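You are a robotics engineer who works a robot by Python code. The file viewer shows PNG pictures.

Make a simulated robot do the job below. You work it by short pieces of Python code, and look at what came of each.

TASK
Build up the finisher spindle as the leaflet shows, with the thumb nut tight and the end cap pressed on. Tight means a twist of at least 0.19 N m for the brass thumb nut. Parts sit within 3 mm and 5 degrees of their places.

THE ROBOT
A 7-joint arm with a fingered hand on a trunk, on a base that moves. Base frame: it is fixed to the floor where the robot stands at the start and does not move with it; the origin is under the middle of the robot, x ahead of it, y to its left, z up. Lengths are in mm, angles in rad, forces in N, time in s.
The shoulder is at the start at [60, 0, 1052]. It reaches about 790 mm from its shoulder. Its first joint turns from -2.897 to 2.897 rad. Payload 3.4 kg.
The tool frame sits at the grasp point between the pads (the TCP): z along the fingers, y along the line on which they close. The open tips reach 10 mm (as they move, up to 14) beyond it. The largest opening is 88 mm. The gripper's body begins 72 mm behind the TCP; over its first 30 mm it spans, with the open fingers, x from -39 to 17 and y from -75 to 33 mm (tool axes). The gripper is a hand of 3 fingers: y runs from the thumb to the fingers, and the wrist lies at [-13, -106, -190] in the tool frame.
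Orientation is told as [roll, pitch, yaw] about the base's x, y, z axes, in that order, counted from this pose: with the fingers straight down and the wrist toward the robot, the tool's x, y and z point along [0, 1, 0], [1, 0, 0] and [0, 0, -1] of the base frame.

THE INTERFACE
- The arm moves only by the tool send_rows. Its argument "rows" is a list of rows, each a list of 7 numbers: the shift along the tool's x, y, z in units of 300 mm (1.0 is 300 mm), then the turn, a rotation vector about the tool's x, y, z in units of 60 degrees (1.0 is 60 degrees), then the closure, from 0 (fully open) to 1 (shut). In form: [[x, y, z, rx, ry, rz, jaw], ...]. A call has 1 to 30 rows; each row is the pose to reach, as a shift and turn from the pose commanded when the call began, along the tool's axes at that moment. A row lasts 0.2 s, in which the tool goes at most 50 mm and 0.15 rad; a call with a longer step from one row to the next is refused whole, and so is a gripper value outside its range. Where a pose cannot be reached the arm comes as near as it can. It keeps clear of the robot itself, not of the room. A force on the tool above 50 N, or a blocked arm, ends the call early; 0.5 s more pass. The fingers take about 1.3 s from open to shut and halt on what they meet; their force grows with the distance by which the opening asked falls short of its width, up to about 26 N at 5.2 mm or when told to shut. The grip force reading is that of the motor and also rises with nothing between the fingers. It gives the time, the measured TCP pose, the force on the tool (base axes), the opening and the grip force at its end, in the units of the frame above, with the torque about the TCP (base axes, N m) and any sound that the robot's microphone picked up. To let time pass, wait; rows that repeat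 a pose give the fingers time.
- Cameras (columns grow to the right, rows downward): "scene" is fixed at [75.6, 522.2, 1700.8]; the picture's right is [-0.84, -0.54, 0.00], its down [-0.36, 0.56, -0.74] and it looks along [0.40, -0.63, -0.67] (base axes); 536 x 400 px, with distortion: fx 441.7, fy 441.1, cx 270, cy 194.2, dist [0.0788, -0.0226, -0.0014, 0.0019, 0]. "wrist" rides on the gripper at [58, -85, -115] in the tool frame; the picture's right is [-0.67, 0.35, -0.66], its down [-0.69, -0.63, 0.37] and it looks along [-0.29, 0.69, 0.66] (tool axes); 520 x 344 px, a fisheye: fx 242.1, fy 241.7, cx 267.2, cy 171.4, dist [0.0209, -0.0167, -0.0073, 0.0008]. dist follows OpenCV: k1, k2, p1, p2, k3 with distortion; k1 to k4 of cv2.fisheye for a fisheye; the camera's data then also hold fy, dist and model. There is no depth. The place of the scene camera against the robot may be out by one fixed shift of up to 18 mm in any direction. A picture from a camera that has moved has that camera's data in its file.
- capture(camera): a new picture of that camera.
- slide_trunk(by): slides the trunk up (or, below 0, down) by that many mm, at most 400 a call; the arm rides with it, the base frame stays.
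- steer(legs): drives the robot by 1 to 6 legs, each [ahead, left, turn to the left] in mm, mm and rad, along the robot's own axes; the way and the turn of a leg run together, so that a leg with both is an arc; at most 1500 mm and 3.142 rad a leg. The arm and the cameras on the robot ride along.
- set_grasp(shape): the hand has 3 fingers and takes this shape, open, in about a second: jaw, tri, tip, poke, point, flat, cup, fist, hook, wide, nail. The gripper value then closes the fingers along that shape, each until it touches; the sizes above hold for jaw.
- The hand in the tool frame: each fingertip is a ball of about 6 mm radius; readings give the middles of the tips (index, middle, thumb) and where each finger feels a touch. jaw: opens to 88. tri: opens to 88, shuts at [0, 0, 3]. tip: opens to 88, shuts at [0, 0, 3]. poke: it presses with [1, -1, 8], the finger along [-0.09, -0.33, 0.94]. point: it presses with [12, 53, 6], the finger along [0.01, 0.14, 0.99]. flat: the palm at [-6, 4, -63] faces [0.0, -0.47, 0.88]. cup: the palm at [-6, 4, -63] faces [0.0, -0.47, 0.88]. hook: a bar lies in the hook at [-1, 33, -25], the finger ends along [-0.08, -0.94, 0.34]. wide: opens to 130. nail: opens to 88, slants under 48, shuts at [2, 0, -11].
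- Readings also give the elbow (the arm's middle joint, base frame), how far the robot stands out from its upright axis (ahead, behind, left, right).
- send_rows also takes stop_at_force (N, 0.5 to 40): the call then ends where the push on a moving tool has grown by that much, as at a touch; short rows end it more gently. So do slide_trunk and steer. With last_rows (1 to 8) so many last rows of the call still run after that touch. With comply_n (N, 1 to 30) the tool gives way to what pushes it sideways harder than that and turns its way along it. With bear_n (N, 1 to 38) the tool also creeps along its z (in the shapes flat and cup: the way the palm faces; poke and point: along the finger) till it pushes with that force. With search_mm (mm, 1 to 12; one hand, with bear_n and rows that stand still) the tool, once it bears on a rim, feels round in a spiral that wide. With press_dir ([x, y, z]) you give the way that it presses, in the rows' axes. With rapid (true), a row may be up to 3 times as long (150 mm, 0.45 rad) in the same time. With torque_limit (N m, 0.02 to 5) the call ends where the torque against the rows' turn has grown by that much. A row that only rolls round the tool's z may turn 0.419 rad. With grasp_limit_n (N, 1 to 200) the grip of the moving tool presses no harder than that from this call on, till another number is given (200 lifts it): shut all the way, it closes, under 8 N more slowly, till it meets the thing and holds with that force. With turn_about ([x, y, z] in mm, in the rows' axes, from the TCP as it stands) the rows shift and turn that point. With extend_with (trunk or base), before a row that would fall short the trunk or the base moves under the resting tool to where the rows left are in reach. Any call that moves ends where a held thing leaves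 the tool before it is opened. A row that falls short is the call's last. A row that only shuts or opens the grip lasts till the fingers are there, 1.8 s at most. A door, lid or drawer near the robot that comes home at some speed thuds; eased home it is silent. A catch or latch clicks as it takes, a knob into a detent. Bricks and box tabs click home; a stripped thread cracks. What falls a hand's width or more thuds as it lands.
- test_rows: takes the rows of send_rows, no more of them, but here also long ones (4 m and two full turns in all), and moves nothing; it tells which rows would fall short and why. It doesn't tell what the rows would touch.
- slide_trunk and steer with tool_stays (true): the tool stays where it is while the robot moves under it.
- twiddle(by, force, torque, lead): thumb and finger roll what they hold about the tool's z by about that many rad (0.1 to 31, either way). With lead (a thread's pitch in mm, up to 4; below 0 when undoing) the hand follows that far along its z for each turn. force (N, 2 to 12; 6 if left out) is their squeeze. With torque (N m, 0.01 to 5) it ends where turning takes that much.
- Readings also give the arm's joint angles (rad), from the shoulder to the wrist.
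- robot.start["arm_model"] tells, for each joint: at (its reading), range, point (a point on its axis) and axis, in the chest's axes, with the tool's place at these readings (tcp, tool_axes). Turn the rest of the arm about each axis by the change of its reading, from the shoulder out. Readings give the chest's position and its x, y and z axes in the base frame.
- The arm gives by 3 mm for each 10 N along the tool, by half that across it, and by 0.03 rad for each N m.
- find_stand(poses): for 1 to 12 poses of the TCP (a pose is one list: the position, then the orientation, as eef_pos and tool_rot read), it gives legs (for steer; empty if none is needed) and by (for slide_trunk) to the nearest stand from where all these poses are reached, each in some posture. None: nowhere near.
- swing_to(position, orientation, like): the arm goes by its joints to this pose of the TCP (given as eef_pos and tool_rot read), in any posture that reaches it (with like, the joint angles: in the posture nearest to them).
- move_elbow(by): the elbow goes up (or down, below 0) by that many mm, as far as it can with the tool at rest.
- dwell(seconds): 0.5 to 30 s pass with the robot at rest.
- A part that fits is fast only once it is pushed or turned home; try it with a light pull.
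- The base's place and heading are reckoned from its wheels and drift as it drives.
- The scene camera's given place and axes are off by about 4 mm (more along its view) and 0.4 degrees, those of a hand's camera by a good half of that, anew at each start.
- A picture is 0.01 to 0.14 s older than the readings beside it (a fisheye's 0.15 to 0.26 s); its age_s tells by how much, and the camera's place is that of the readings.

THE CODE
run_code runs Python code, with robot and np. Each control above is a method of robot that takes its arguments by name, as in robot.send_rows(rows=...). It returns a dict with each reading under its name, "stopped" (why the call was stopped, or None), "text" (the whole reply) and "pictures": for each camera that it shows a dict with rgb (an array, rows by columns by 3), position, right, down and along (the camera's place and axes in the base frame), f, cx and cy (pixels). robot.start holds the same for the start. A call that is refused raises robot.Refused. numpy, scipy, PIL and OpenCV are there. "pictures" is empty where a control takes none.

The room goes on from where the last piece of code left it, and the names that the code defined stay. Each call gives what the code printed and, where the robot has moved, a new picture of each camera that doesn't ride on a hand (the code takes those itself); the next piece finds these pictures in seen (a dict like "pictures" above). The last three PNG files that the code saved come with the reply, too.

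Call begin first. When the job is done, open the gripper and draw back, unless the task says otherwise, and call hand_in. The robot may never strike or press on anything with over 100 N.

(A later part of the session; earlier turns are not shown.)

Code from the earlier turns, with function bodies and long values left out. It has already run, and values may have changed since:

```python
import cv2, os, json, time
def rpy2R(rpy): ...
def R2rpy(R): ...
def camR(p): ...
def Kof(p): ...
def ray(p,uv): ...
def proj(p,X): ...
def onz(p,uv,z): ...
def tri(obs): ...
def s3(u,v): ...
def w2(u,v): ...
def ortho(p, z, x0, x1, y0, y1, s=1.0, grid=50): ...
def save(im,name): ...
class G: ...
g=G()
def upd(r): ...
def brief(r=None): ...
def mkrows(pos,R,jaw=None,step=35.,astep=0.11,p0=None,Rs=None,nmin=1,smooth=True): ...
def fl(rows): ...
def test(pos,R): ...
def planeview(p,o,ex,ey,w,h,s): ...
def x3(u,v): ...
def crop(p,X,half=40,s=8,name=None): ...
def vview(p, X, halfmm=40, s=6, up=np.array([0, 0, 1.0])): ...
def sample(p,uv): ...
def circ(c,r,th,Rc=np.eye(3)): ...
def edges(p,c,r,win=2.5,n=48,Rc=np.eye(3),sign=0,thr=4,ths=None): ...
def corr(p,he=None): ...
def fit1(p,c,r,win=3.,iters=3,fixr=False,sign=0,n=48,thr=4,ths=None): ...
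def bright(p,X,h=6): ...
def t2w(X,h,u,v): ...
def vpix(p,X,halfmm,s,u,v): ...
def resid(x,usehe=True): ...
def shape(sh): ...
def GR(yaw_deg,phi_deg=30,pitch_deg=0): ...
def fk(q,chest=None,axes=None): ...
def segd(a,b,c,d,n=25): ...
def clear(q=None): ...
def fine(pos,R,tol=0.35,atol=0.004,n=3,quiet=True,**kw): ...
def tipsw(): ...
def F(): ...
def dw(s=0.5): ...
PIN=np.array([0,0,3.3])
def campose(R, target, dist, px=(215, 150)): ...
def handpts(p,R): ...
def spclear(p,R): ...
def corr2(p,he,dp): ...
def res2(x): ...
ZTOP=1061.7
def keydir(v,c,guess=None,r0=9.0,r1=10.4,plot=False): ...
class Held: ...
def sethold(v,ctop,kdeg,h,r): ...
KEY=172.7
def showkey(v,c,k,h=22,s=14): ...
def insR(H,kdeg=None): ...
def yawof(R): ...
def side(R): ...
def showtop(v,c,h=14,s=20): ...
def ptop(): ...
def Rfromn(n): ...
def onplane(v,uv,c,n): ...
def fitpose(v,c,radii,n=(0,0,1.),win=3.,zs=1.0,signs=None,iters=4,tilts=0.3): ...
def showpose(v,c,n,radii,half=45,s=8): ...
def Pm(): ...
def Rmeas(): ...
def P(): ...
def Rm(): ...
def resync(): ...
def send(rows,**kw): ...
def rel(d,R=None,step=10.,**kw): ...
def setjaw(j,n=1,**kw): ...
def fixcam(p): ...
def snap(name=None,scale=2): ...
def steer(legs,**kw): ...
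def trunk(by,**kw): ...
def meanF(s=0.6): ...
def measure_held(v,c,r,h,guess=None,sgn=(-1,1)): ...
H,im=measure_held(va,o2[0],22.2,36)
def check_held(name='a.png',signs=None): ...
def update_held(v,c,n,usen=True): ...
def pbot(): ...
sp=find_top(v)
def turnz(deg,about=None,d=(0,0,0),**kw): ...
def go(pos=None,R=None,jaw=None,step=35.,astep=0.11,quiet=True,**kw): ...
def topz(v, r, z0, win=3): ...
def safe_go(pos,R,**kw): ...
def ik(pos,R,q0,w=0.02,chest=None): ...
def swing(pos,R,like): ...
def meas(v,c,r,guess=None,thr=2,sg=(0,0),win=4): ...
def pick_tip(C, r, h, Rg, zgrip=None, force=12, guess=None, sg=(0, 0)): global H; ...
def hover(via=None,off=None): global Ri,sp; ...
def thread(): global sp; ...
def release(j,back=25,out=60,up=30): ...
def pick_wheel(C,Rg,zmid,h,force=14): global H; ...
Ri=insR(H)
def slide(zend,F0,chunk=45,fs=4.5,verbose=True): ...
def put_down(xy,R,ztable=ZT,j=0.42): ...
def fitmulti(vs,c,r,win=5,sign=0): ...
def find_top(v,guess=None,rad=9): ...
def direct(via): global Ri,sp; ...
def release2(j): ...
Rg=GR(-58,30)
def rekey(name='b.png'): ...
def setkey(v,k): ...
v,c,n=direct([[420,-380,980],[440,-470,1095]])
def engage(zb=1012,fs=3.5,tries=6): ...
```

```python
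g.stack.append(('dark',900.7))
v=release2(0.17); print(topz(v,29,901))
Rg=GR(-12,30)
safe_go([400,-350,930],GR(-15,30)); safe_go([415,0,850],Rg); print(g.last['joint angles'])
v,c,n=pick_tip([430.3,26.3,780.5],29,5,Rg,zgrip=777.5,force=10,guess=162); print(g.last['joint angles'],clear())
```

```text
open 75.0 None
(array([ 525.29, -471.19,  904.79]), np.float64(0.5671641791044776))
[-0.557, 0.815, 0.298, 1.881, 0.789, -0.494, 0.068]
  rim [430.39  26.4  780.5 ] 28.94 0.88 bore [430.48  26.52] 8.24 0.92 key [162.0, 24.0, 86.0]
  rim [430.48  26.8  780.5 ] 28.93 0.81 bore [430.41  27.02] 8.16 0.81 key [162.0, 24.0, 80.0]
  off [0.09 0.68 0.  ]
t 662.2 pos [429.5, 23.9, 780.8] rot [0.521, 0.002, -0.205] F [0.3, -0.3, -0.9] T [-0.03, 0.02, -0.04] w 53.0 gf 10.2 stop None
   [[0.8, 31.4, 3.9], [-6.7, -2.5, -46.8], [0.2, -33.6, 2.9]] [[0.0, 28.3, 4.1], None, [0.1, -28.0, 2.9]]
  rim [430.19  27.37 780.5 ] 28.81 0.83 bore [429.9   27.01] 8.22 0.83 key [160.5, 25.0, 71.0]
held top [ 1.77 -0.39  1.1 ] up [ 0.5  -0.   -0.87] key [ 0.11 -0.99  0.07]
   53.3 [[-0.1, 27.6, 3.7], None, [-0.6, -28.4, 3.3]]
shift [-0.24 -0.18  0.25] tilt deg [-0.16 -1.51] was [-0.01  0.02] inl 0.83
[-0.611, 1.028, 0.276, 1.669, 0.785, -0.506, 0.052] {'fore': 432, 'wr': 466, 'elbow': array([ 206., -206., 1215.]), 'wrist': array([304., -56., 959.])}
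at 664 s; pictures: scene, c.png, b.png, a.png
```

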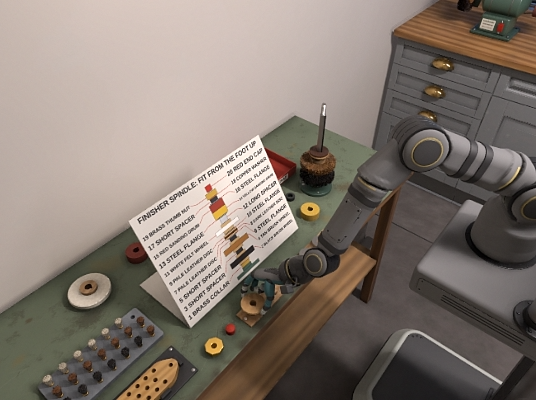

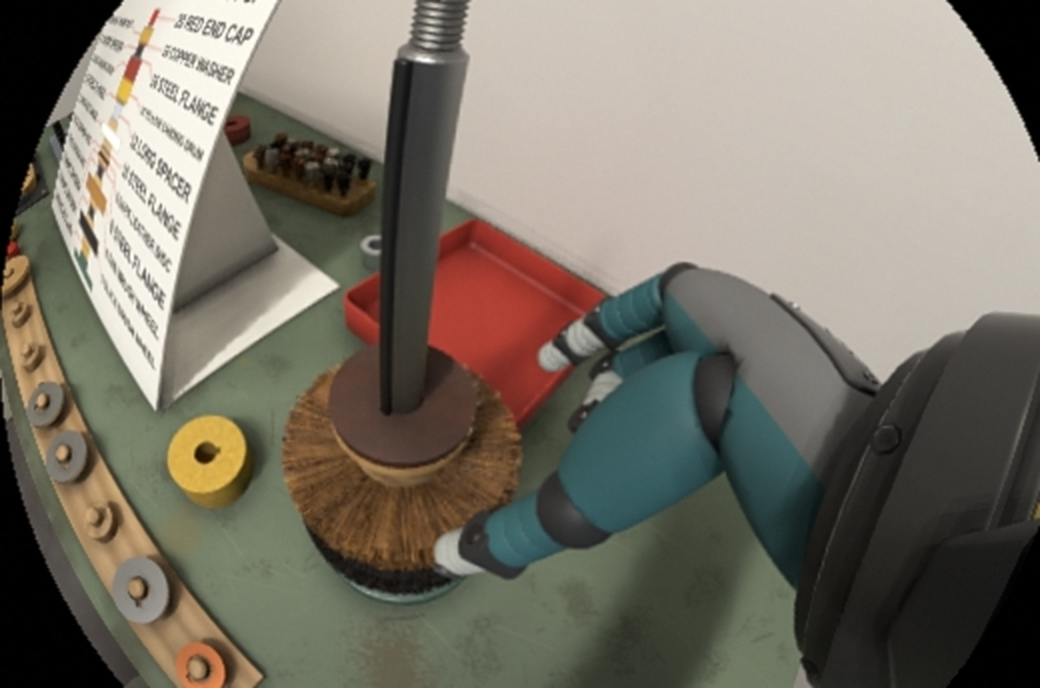

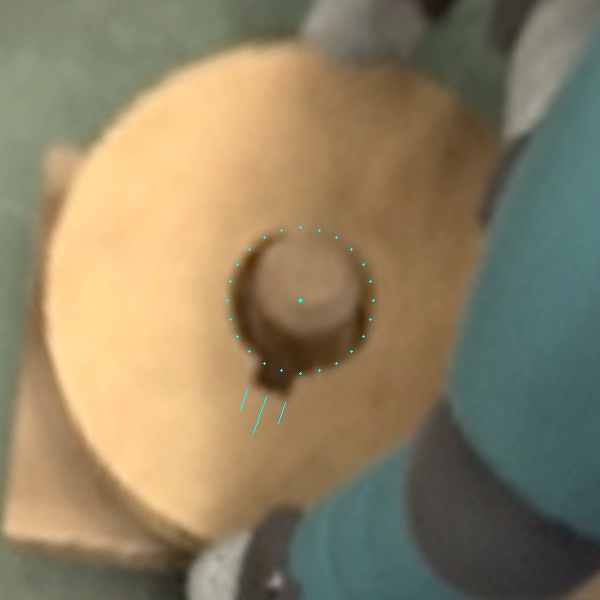

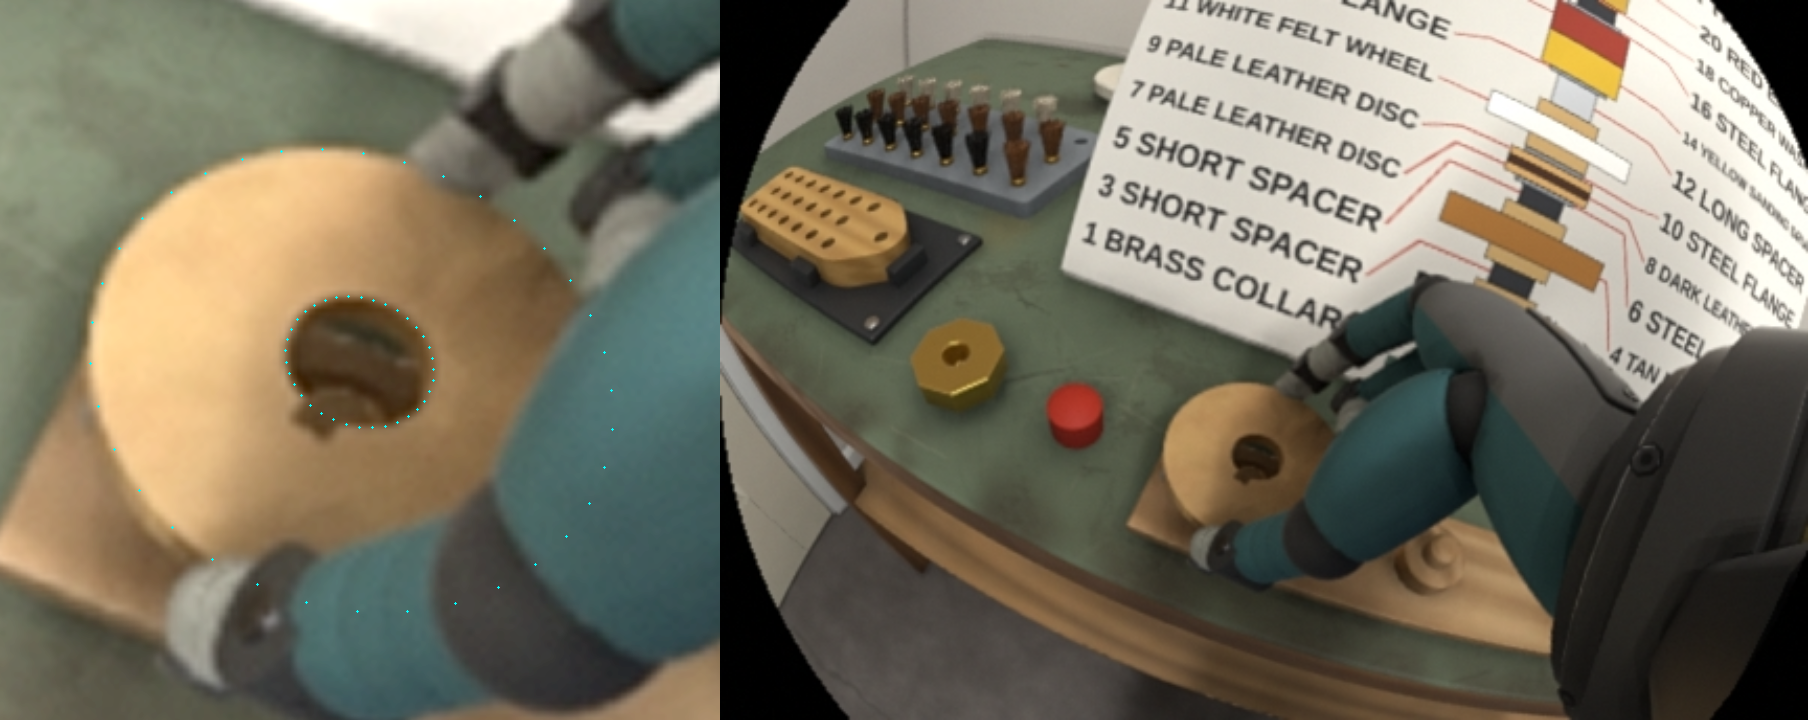

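```python
def update_held(v,c,n,usen=True,keepz=None):
    keepz=(not usen and H.h<30) if keepz is None else keepz
    if keepz:
        z0=(v['tcp']+v['R']@H.top)[2]; d=c-v['position']; c=v['position']+d*(z0-v['position'][2])/d[2]
    H.top=v['R'].T@(c-v['tcp'])
    if usen: H.up=v['R'].T@n
def thread():
    global sp
    go(np.r_[sp,ZTOP+H.h+5]-Ri@H.top,Ri,step=15)
    zt=max(ZTOP,1031+H.h)
    r=go(np.r_[sp,zt]-Ri@H.top,Ri,step=2.5,stop_at_force=3); dw()
    if r['stopped']:
        print('stopped on the way',pbot(),F()); v,c,n=check_held('a.png'); return False
    v=snap(); c0=ptop()
    c,n,inl=fitpose(v,c0,[H.r,8.2],Rm()@H.up,win=1.8,zs=0.5 if H.h>30 else 0.05,tilts=0.03)
    o=fit1(v,np.r_[sp,ZTOP],5.05,2.2,fixr=True,sign=-1); o=fit1(v,o[0],5.05,1.2,fixr=True,sign=-1)
    d=o[0][:2]-c[:2]; print('on thread: part moved',c-c0,'inl',round(inl,2),'spindle-part',d,round(o[3],2),'key',[float(a) for a in keydir(v,c,KEY)])
    save(np.hstack([showkey(v,c,KEY),cv2.resize(showtop(v,o[0]),(616,616))]),'a.png')
    if o[3]<0.6 or np.linalg.norm(d)>3: return False
    update_held(v,c,n,False)
    rel(np.r_[d*0.8,0]); return True
update_held(v,c,n,False)
safe_go([405,-60,860],Rg)
v,c,n=direct([[410,-350,950],[440,-470,1095]]); update_held(v,c,n,False)
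if thread() and engage(1014):
    t=test(P()+[0,0,-120],Rm()); assert t.startswith('every'),t
    print(slide(900.7+5-2,np.array([0,0,-0.2]),fs=3.0)); print(ptop(),clear(),g.last['touch']); vs=snap('c.png')
```

```text
insert yaw 0.3
[1.114, 1.199, 1.515, 1.232, -0.707, 0.984, 0.045]
shift [-0.29  0.81  0.23] tilt deg [ 0.17 -0.97] was [ 0.03 -0.05] inl 0.79
on thread: part moved [0.07 0.69 0.  ] inl 0.76 spindle-part [ 0.6  -0.95] 1.0 key [170.5, 29.0, 114.0]
engage [ 0.5  0.2 -0.3] [ 527.42 -468.93 1014.12]
 z 974.1 F [ 0.1  0.  -1. ] w 53.0 
 z 929.1 F [-0.2  0.3 -0.3] w 52.8 
 z 917.6 F [ 0.3 -0.6 -0.3] w 52.8 
  [stop] [527.6, -471.5, 906.6] [0.6, 0.3, 1.1] stopped in row 10: the force on the tool changed by as much as was asked; t
 z 906.5 F [-0.5 -0.4  2. ] w 51.6 stop
 z 904.0 F [ 1.  -0.5  4.9] w 50.7 
end
[ 527.16 -468.73  904.  ] {'fore': 152, 'wr': 103, 'elbow': array([ 117., -565., 1125.]), 'wrist': array([ 422., -578., 1062.])} [[0.6, 28.7, 3.6], None, [0.0, -28.2, 3.4]]
at 694 s; pictures: scene, a.png, b.png, c.png
```

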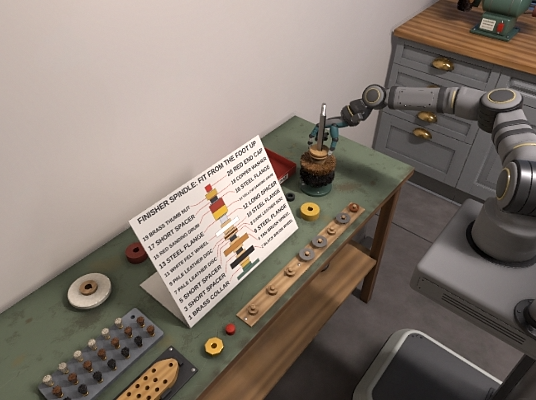

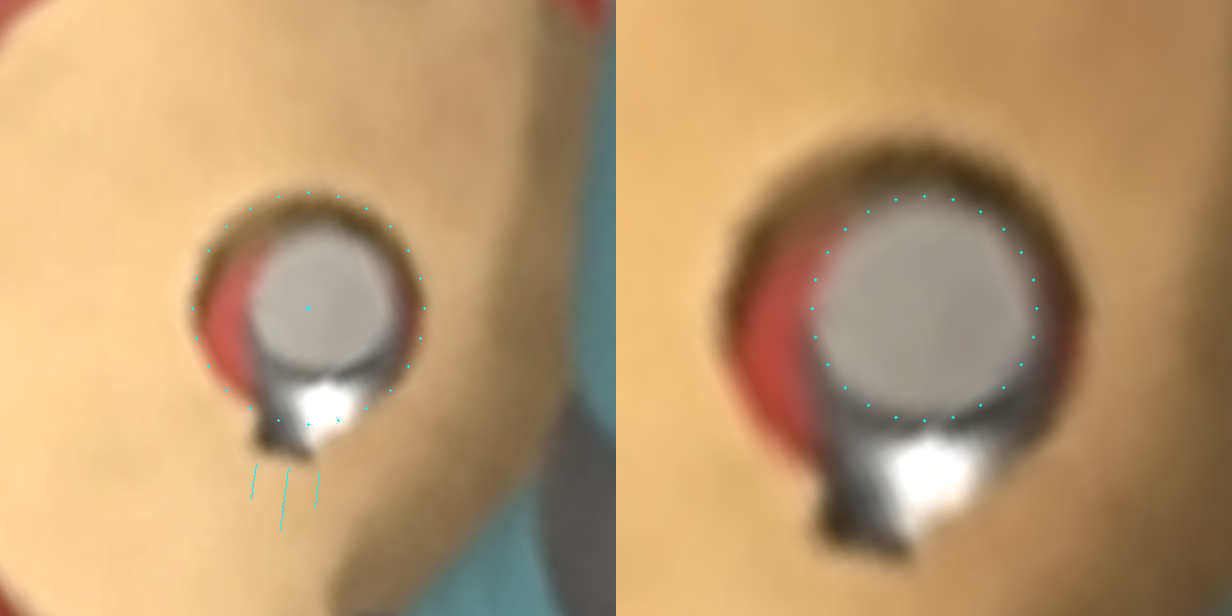

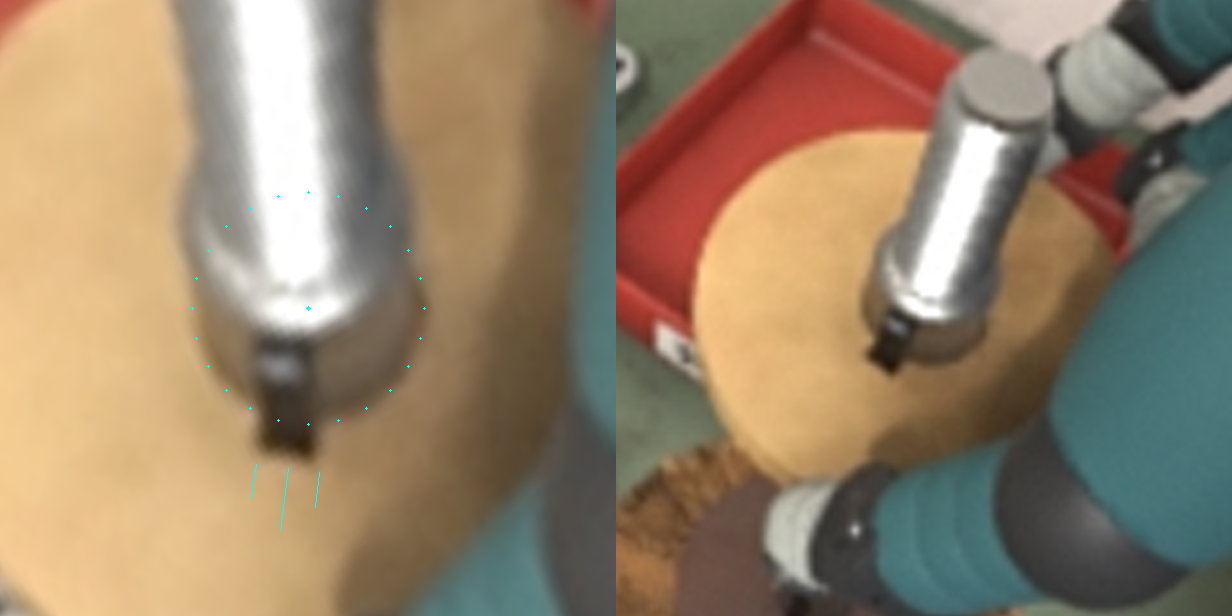

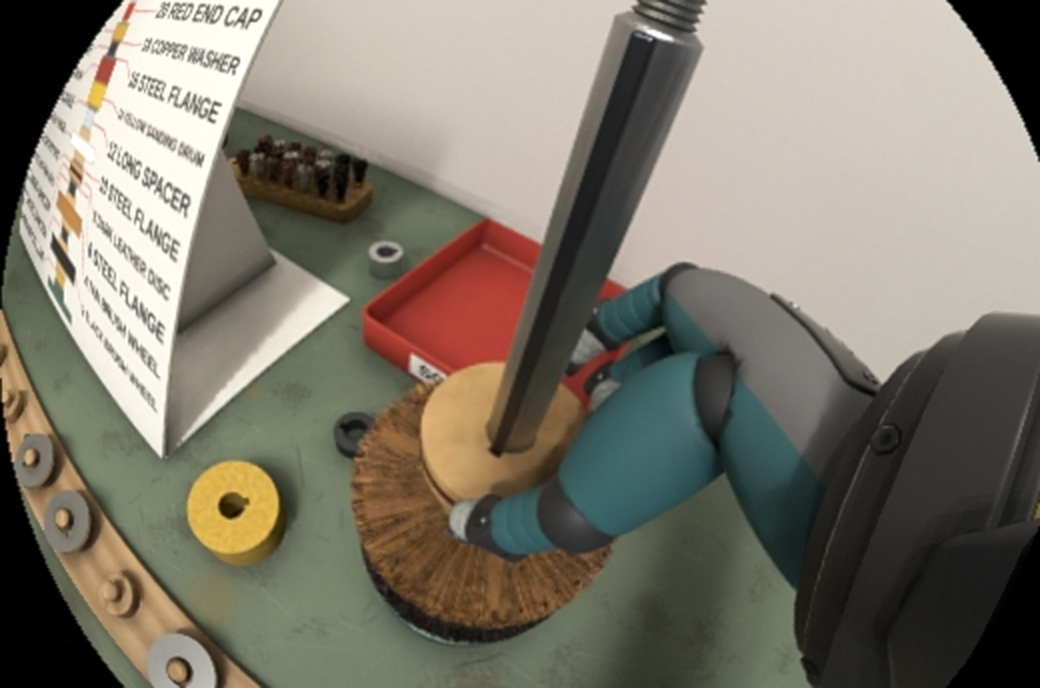

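```python
g.stack.append(('pale',905.7))
v=release2(0.17); print(topz(v,29,906))
Rg=GR(-25,30); setjaw(0.33,2)
safe_go([400,-350,930],GR(-15,30)); safe_go([400,-210,850],Rg); print(g.last['joint angles'])
v,c,n=pick_tip([404.5,-193.5,777.6],21,2,Rg,zgrip=776.3,force=10,guess=145); print(g.last['joint angles'],clear())
```

```text
open 74.5 None
(array([ 527.09, -468.64,  907.58]), np.float64(0.9090909090909091))
[0.119, 0.668, 0.471, 2.347, 0.314, -0.667, 0.302]
  rim [ 405.01 -191.54  777.6 ] 21.15 0.9 bore [ 404.93 -191.53] 8.23 0.94 key [156.5, 25.0, 161.0]
  rim [ 405.2 -191.4  777.6] 21.04 0.85 bore [ 405.18 -191.67] 8.22 0.98 key [156.5, 25.0, 115.0]
  off [0.21 0.09 0.  ]
t 713.0 pos [404.3, -193.8, 779.2] rot [0.528, -0.001, -0.441] F [-1.7, 0.5, -0.1] T [0.02, -0.03, -0.01] w 28.6 gf 5.7 stop None
   [[1.0, 16.7, 2.6], [-6.6, -2.7, -48.0], [0.0, -23.2, 1.7]] [[-0.1, 12.7, 2.6], None, [1.2, -19.5, 0.3]]
  rim [ 406.74 -192.45  777.6 ] 20.67 0.69 bore [ 406.85 -191.94] 6.38 0.67 key [-177.5, 57.0, 1.0]
held top [0.88 1.88 2.3 ] up [ 0.5   0.   -0.87] key [-0.4  -0.89 -0.23]
  [stop] [405.9, -194.1, 787.9] [0.7, 0.4, 0.5] stopped in row 4: the held thing left the tool; the commanded pose is now t
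   6.2 [[-1.2, 2.1, 4.1], None, [-0.6, -6.5, 3.7]]
shift [-1.04  2.43  0.8 ] tilt deg [-3.97  2.09] was [-0.02 -0.04] inl 0.44
[0.04, 0.948, 0.419, 2.197, 0.271, -0.81, 0.3] {'fore': 329, 'wr': 313, 'elbow': array([ 230., -351., 1238.]), 'wrist': array([ 266., -245.,  946.])}
at 715 s; pictures: scene, c.png, b.png, a.png
```

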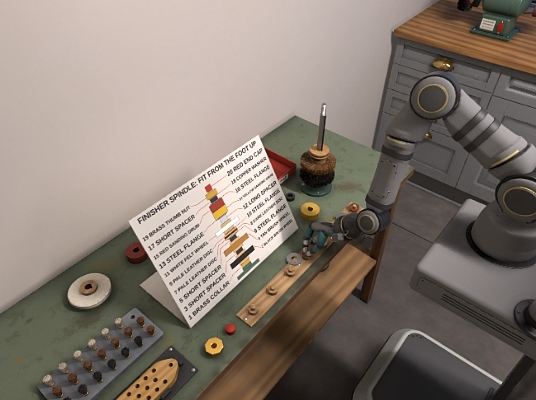

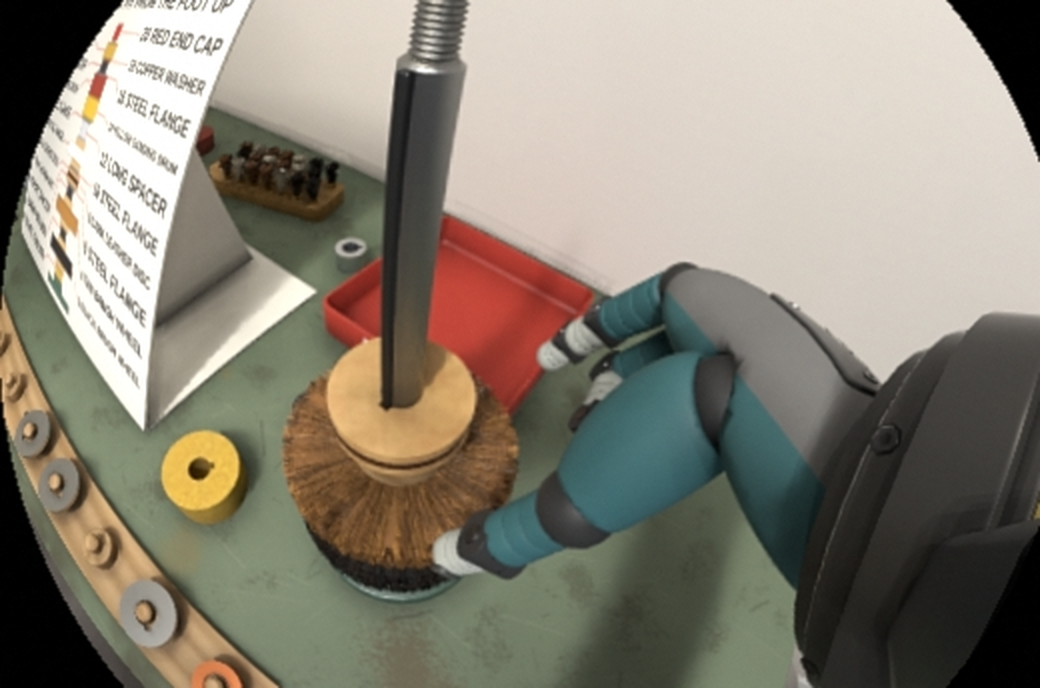

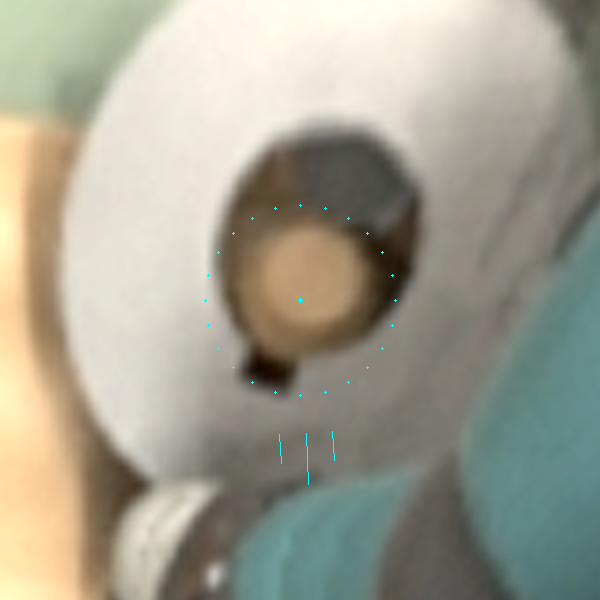

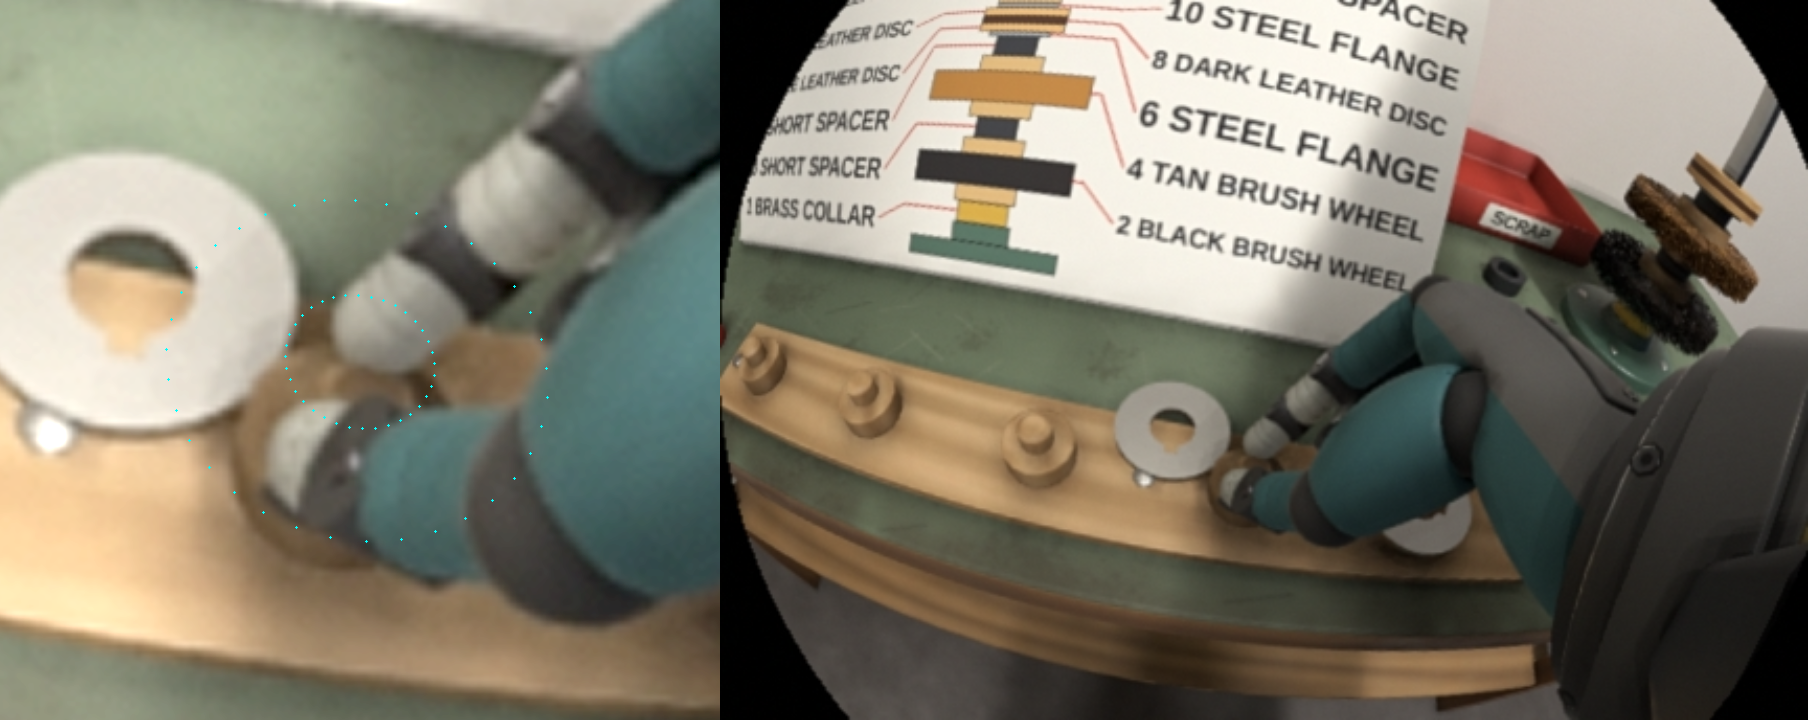

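```python
rel([0,0,25],step=10); setjaw(0.33,2)
c0=onz(v,(452/2.093,431/2.093),767); print(c0)
Rg=GR(-25,30); safe_go(c0+[0,0,45]-side(Rg)*25-Rg@PIN,Rg); dw(); u1=snap('a.png',3)
Rg2=GR(-10,0); safe_go(c0+[-10,-25,45],Rg2); dw(); u2=snap('b.png',3)
for v_ in (u1,u2):
    c,n,inl=fitpose(v_,c0,[21,8.2],win=5,zs=3); print(c,np.degrees(np.arcsin(n[:2])),inl)
save(np.hstack([ortho(v_,766,370,470,-220,-100,6,10) for v_ in (u1,u2)]),'c.png')
```

```text
[stop] [404.8, -194.0, 799.9] [-0.3, -0.5, 0.2] stopped in row 3: the held thing left the tool; the commanded pose is now t
[ 425.39 -165.37  767.  ]
[ 428.61 -165.94  768.66] [-0.05 -0.42] 0.9583333333333334
[ 428.23 -166.3   766.69] [-47.33  25.09] 0.6223776223776224
at 721 s; pictures: scene, a.png, b.png, c.png
```

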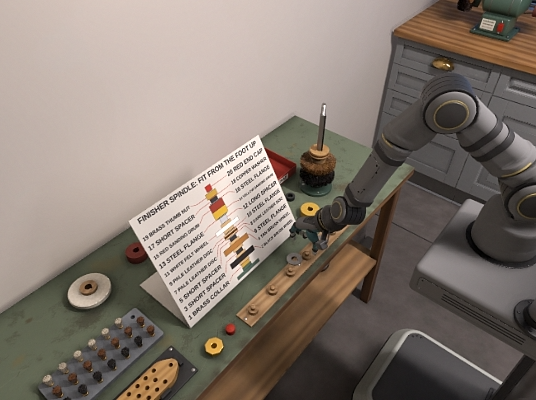

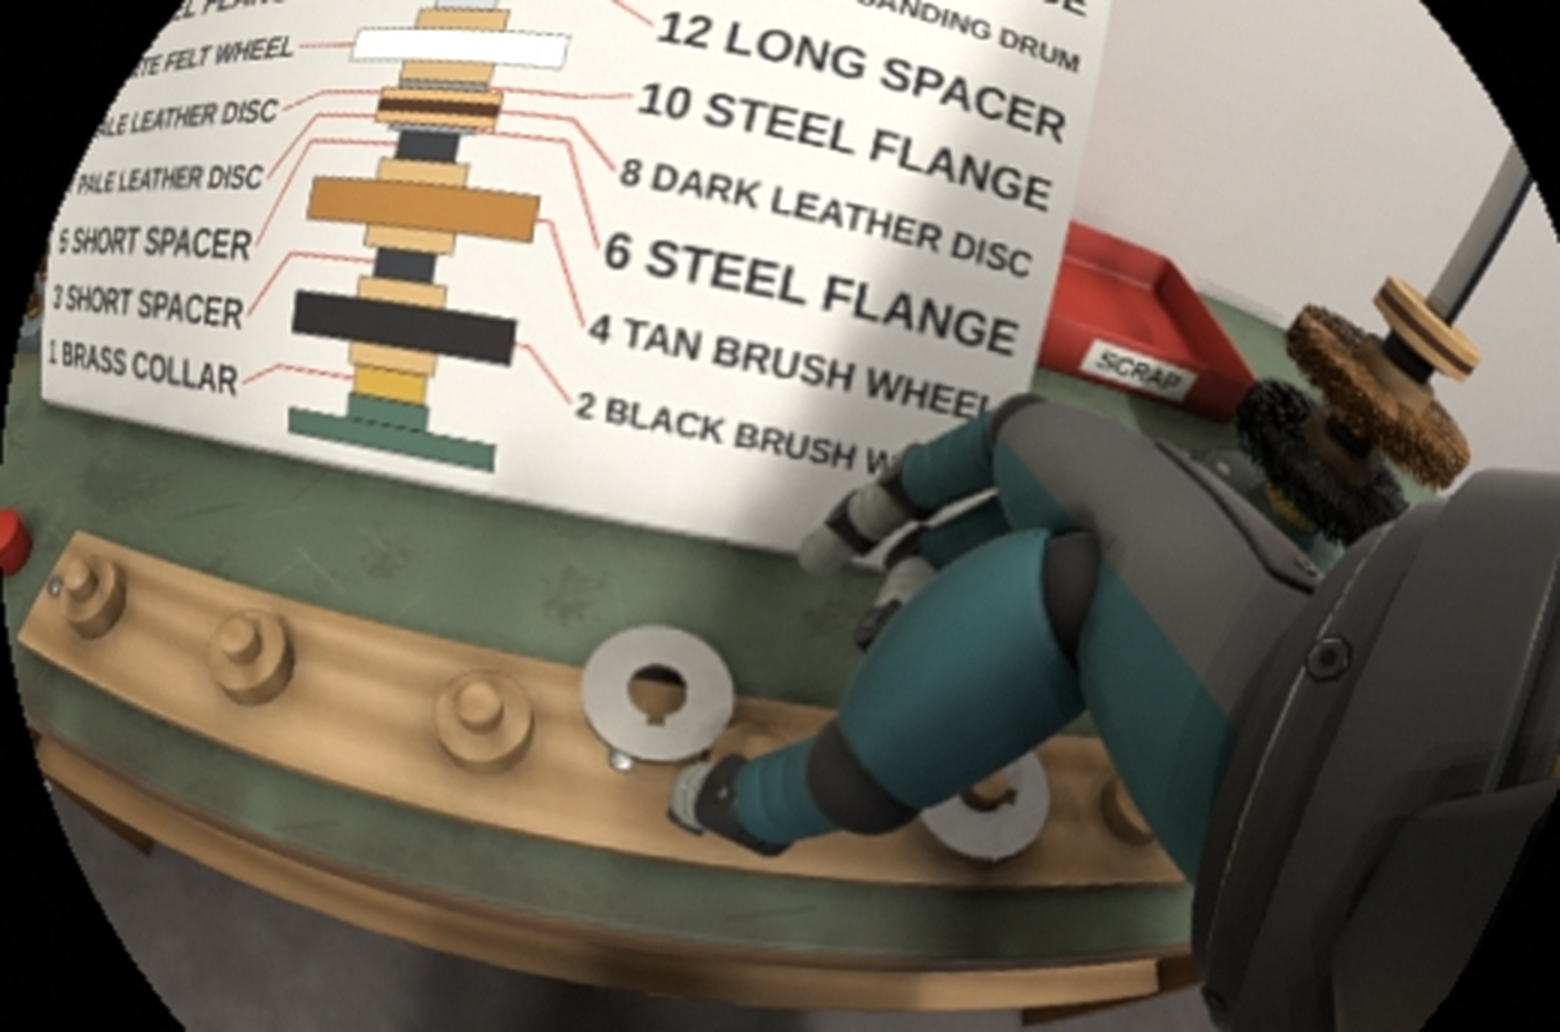

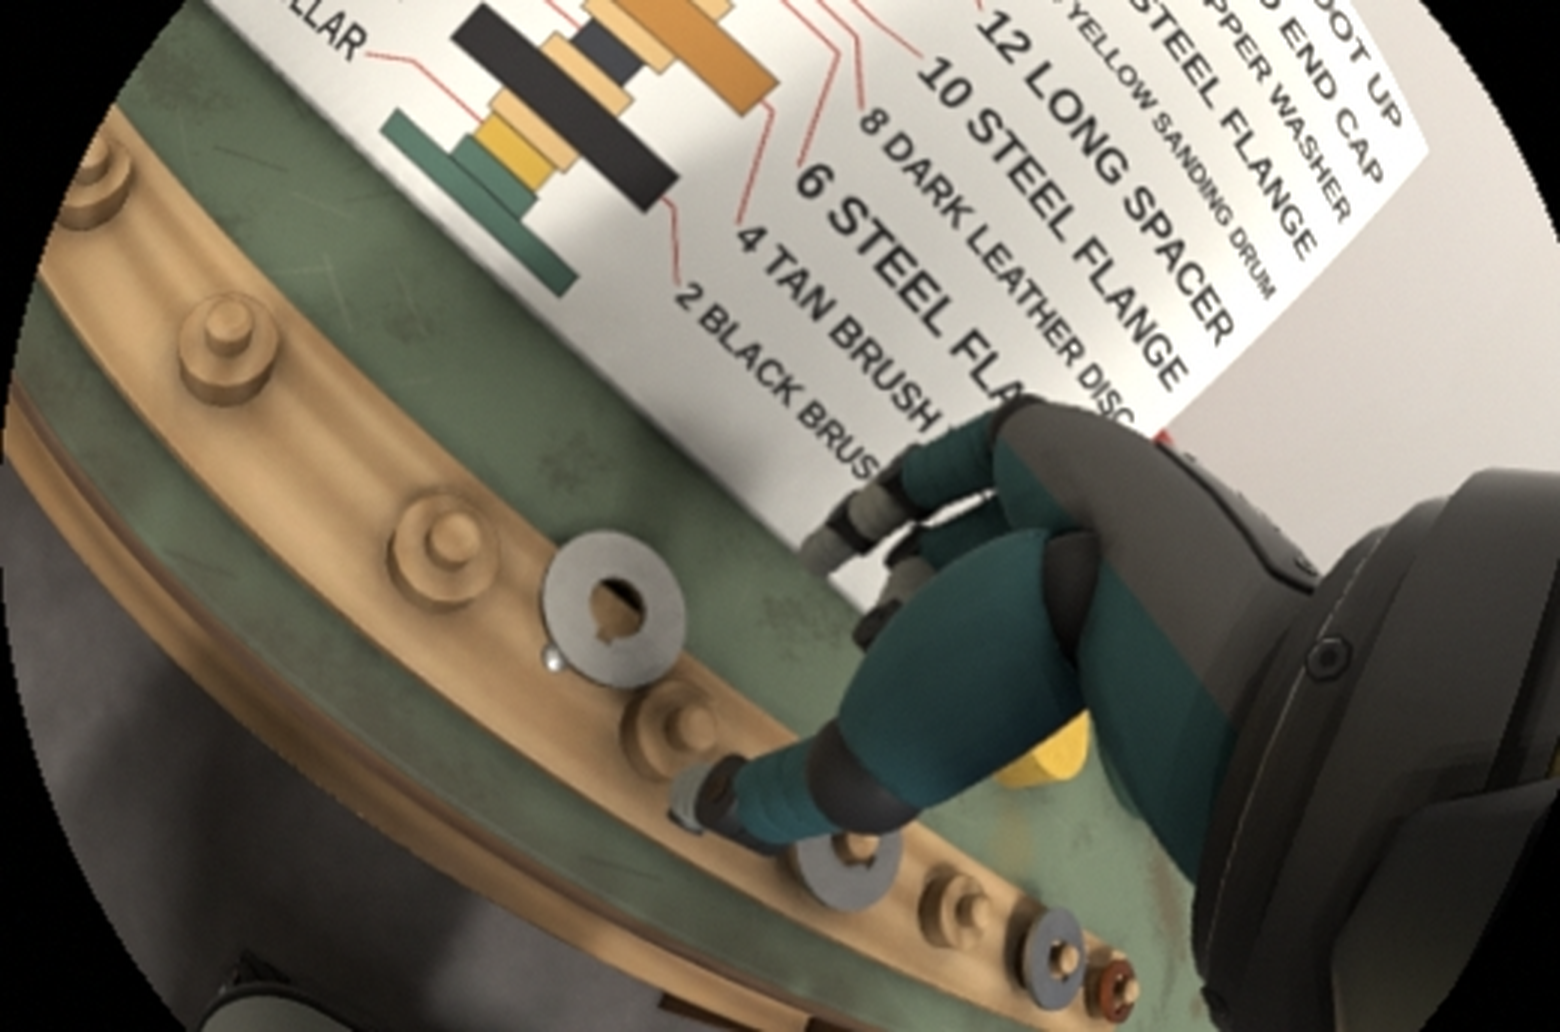

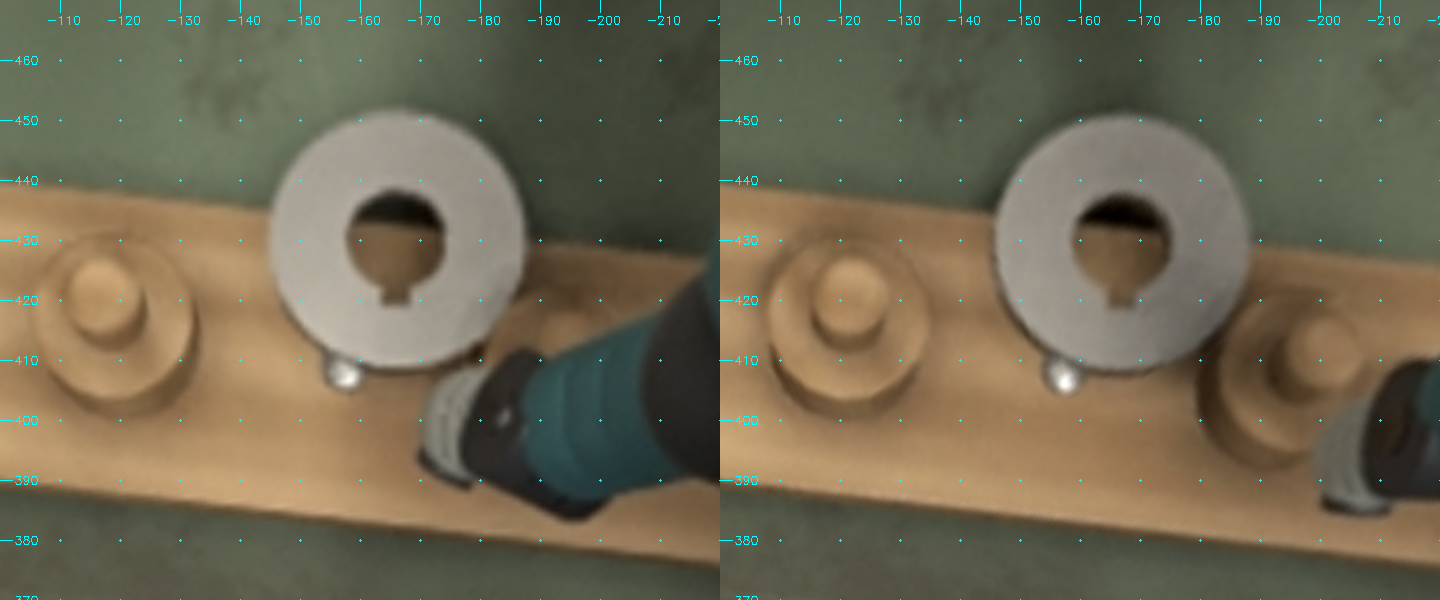

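```python
Rn=GR(-3,0)
safe_go([425,-168,800],Rn); shape('nail')
for j in (0.42,0.45):
    setjaw(j,4); r=dw(); print(j,r['width'],r['fingertips'])
safe_go([429,-166,785],Rn,step=10); dw(); v=snap('a.png',3)
c,n,inl=fitpose(v,[428.6,-166,768],[21,8.2],win=3,zs=1.5,tilts=0.02); print(c,inl,'in tool',Rm().T@(c-P()))
for z in (767,768,769): print(z,fit1(v,[428.6,-166,z],21,3)[:2],fit1(u1,[428.6,-166,z],21,3)[:2])
```

```text
0.42 50.5 [[-0.1, 31.7, -8.3], [-6.8, -3.1, -40.4], [0.4, -32.8, -9.2]]
0.45 49.1 [[0.6, 29.9, -10.3], [-6.8, -3.1, -40.4], [-0.8, -30.5, -11.0]]
[ 428.11 -166.01  767.93] 0.8881118881118881 in tool [ 0.06 -0.83 16.98]
767 (array([ 428.75, -166.44,  767.  ]), np.float64(21.05286920985599)) (array([ 429.54, -166.09,  767.  ]), np.float64(21.226276224920607))
768 (array([ 428.11, -165.99,  768.  ]), np.float64(20.909338788210217)) (array([ 429.01, -166.05,  768.  ]), np.float64(21.105435895161623))
769 (array([ 427.49, -165.49,  769.  ]), np.float64(20.750980631670956)) (array([ 428.48, -166.  ,  769.  ]), np.float64(20.990586305339754))
at 728 s; pictures: scene, a.png
```

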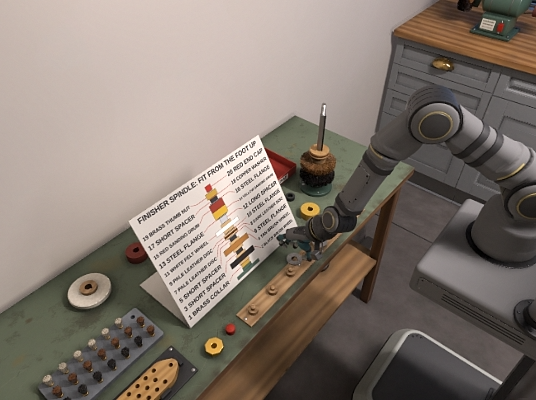

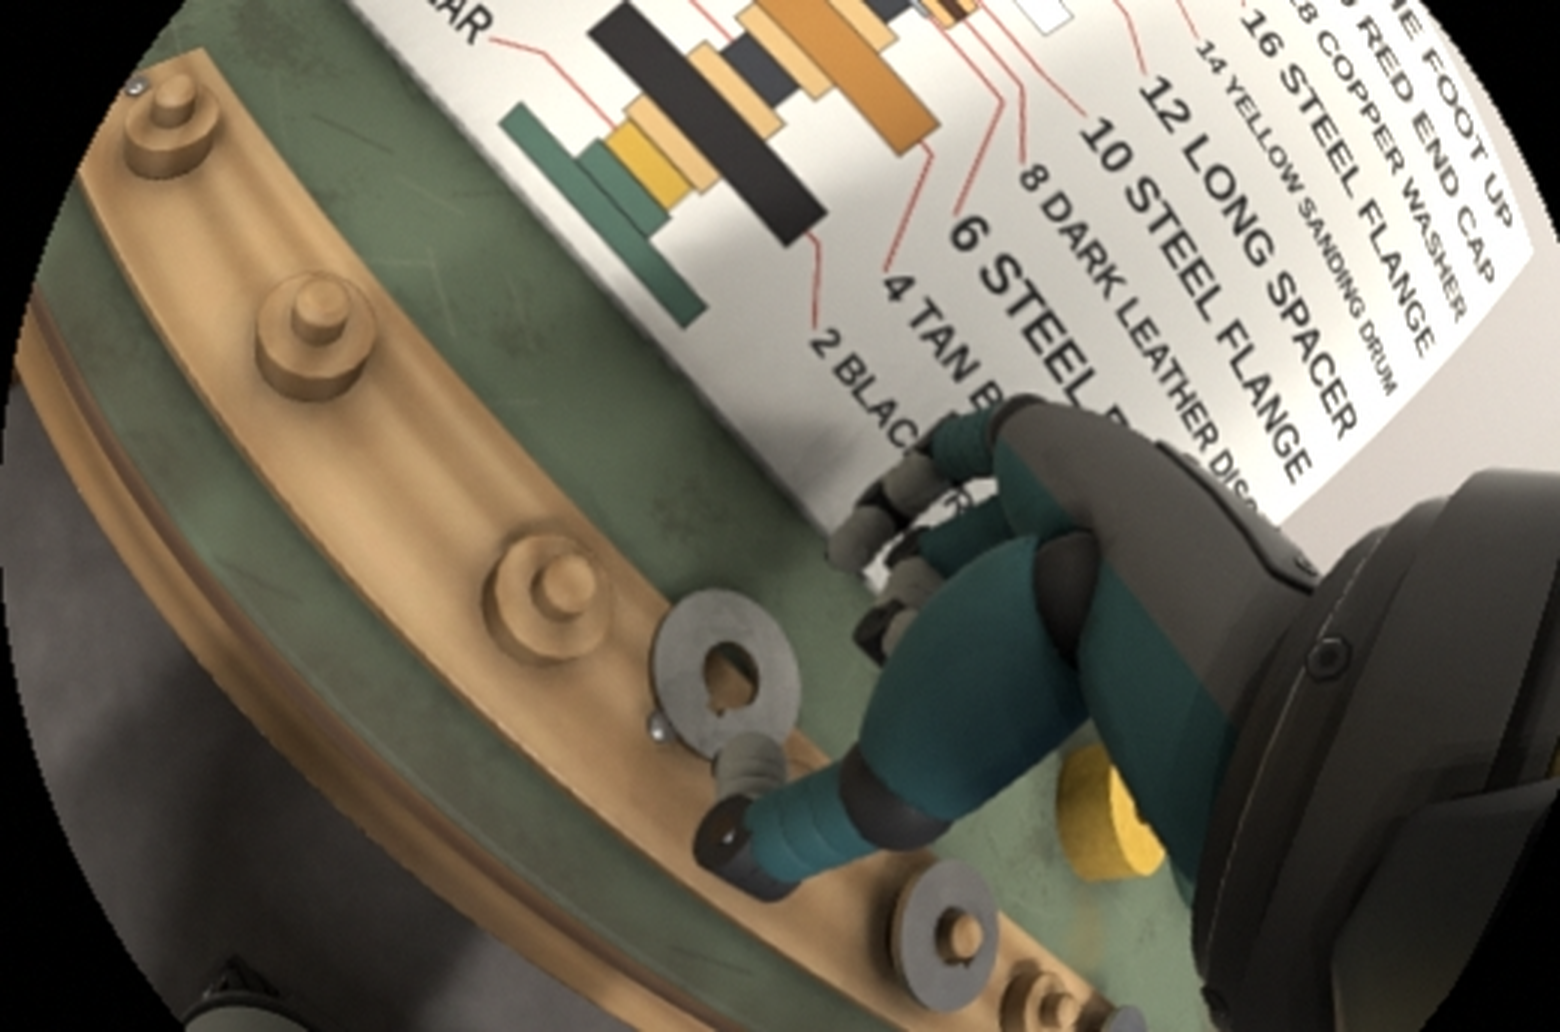

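```python
go([428.4,-166.2,772],Rn,step=5,stop_at_force=3)
r=rel([0,0,-14],step=1.2,stop_at_force=2.5); r=dw(); brief(); print(P(),r['fingertips'],r.get('touch'))
v=snap('a.png',3); c,n,inl=fitpose(v,[428.4,-166.2,767.5],[21,8.2],win=3,zs=1.0,tilts=0.1); print(c,n,inl,'in tool',Rm().T@(c-P()))
```

```text
[stop] [428.5, -167.1, 762.3] [-0.8, -0.2, 2.6] stopped in row 11: the force on the tool changed by as much as was asked; t
t 732.7 pos [428.6, -167.1, 762.4] rot [-0.001, 0.004, -0.052] F [-1.0, 0.7, 2.1] T [0.05, 0.05, 0.04] w 49.2 gf 0.0 stop None
[ 428.38 -166.22  762.3 ] [[0.6, 29.9, -10.3], [-6.8, -3.1, -40.4], [-0.8, -30.5, -11.0]] [None, None, [-3.1, -28.0, -3.2]]
[ 427.21 -165.51  768.27] [ 0.   -0.01  1.  ] 0.9027777777777778 in tool [ 0.65 -1.21 -5.97]
at 733 s; pictures: scene, a.png
```

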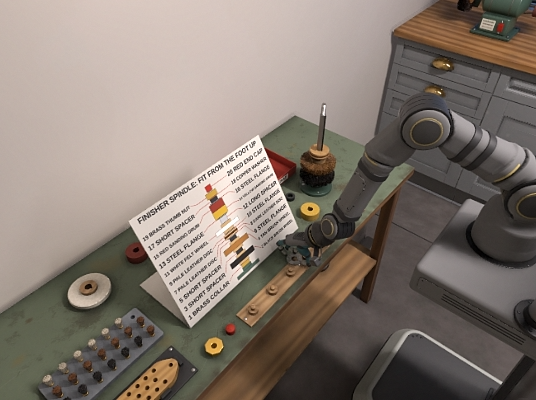

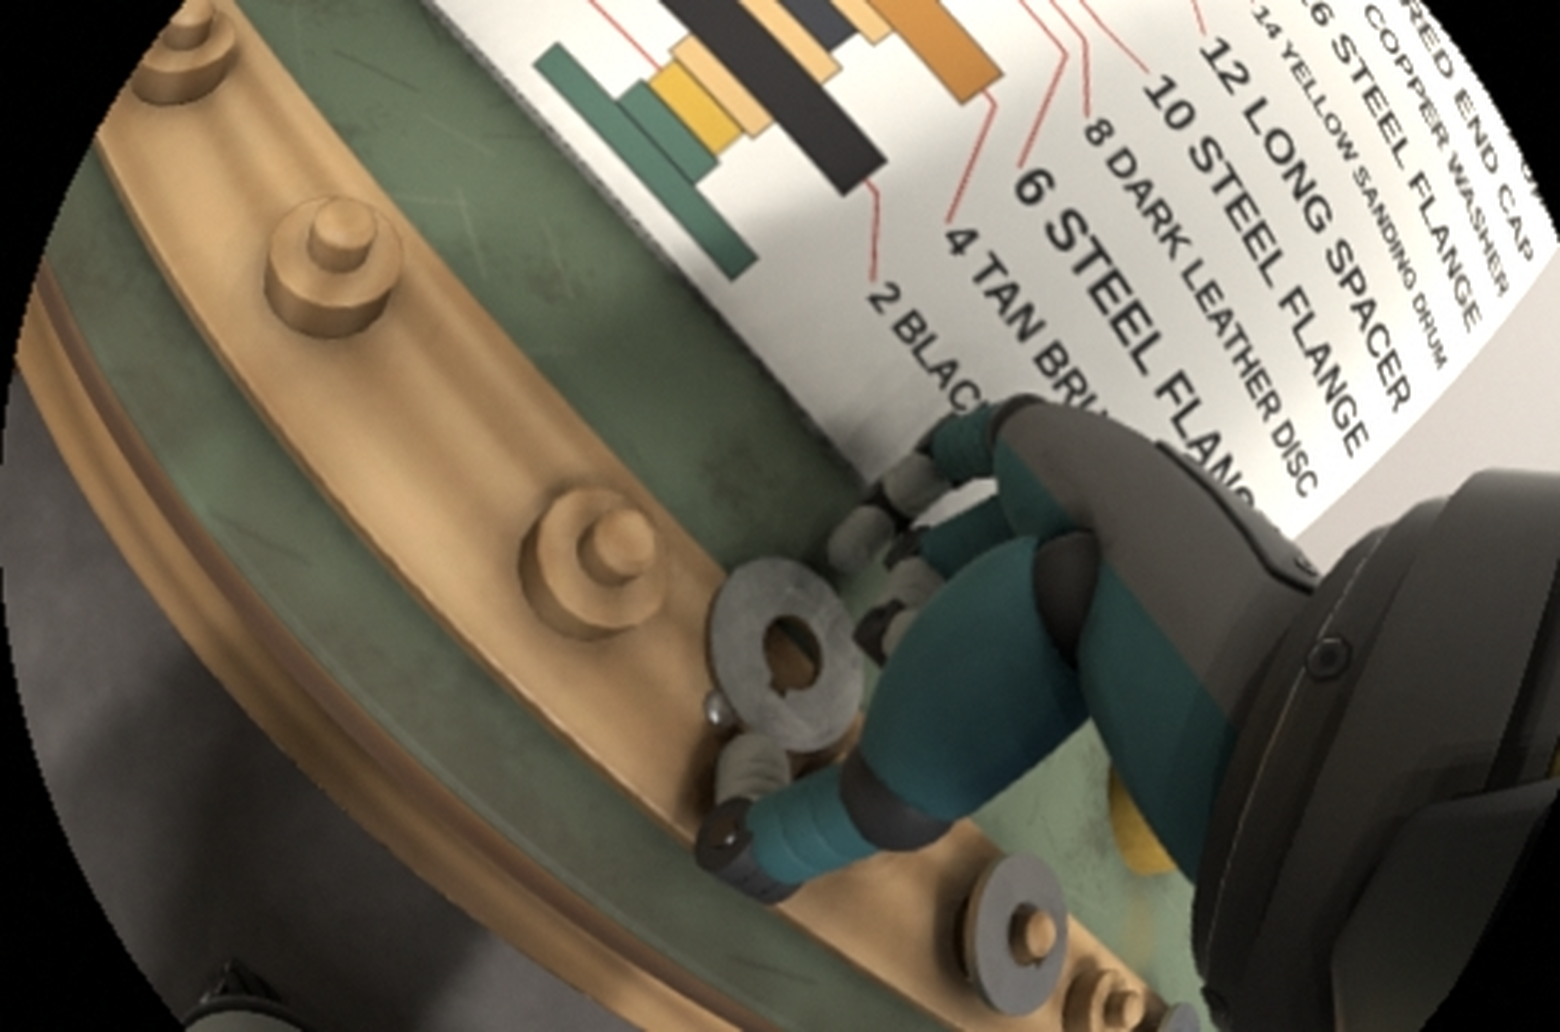

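```python
r=setjaw(1.0,2,grasp_limit_n=5,bear_n=2); r=dw(); brief(); print(r['fingertips'],r.get('touch'))
v=snap(); c,n,inl=fitpose(v,[428.4,-166.2,768],[21,8.2],win=3,zs=1.5,tilts=0.2); print(c,n,inl,'in tool',Rm().T@(c-P()))
save(np.hstack([showpose(v,c,n,[21,8.2],60,6),cv2.resize(v['rgb'],(1088,720))]),'a.png')
```

```text
t 734.7 pos [428.3, -166.9, 762.6] rot [-0.001, 0.003, -0.052] F [-0.9, -0.2, 1.4] T [0.01, -0.03, -0.03] w 36.5 gf 4.3 stop None
[[0.2, 24.4, -11.3], [-7.5, -2.5, -46.9], [0.8, -25.2, -10.7]] [[0.6, 20.8, -4.7], None, [-0.4, -21.0, -5.9]]
[ 428.18 -166.42  768.23] [ 0.02 -0.01  1.  ] 0.8873239436619719 in tool [ 0.48 -0.06 -5.63]
at 735 s; pictures: scene, a.png
```

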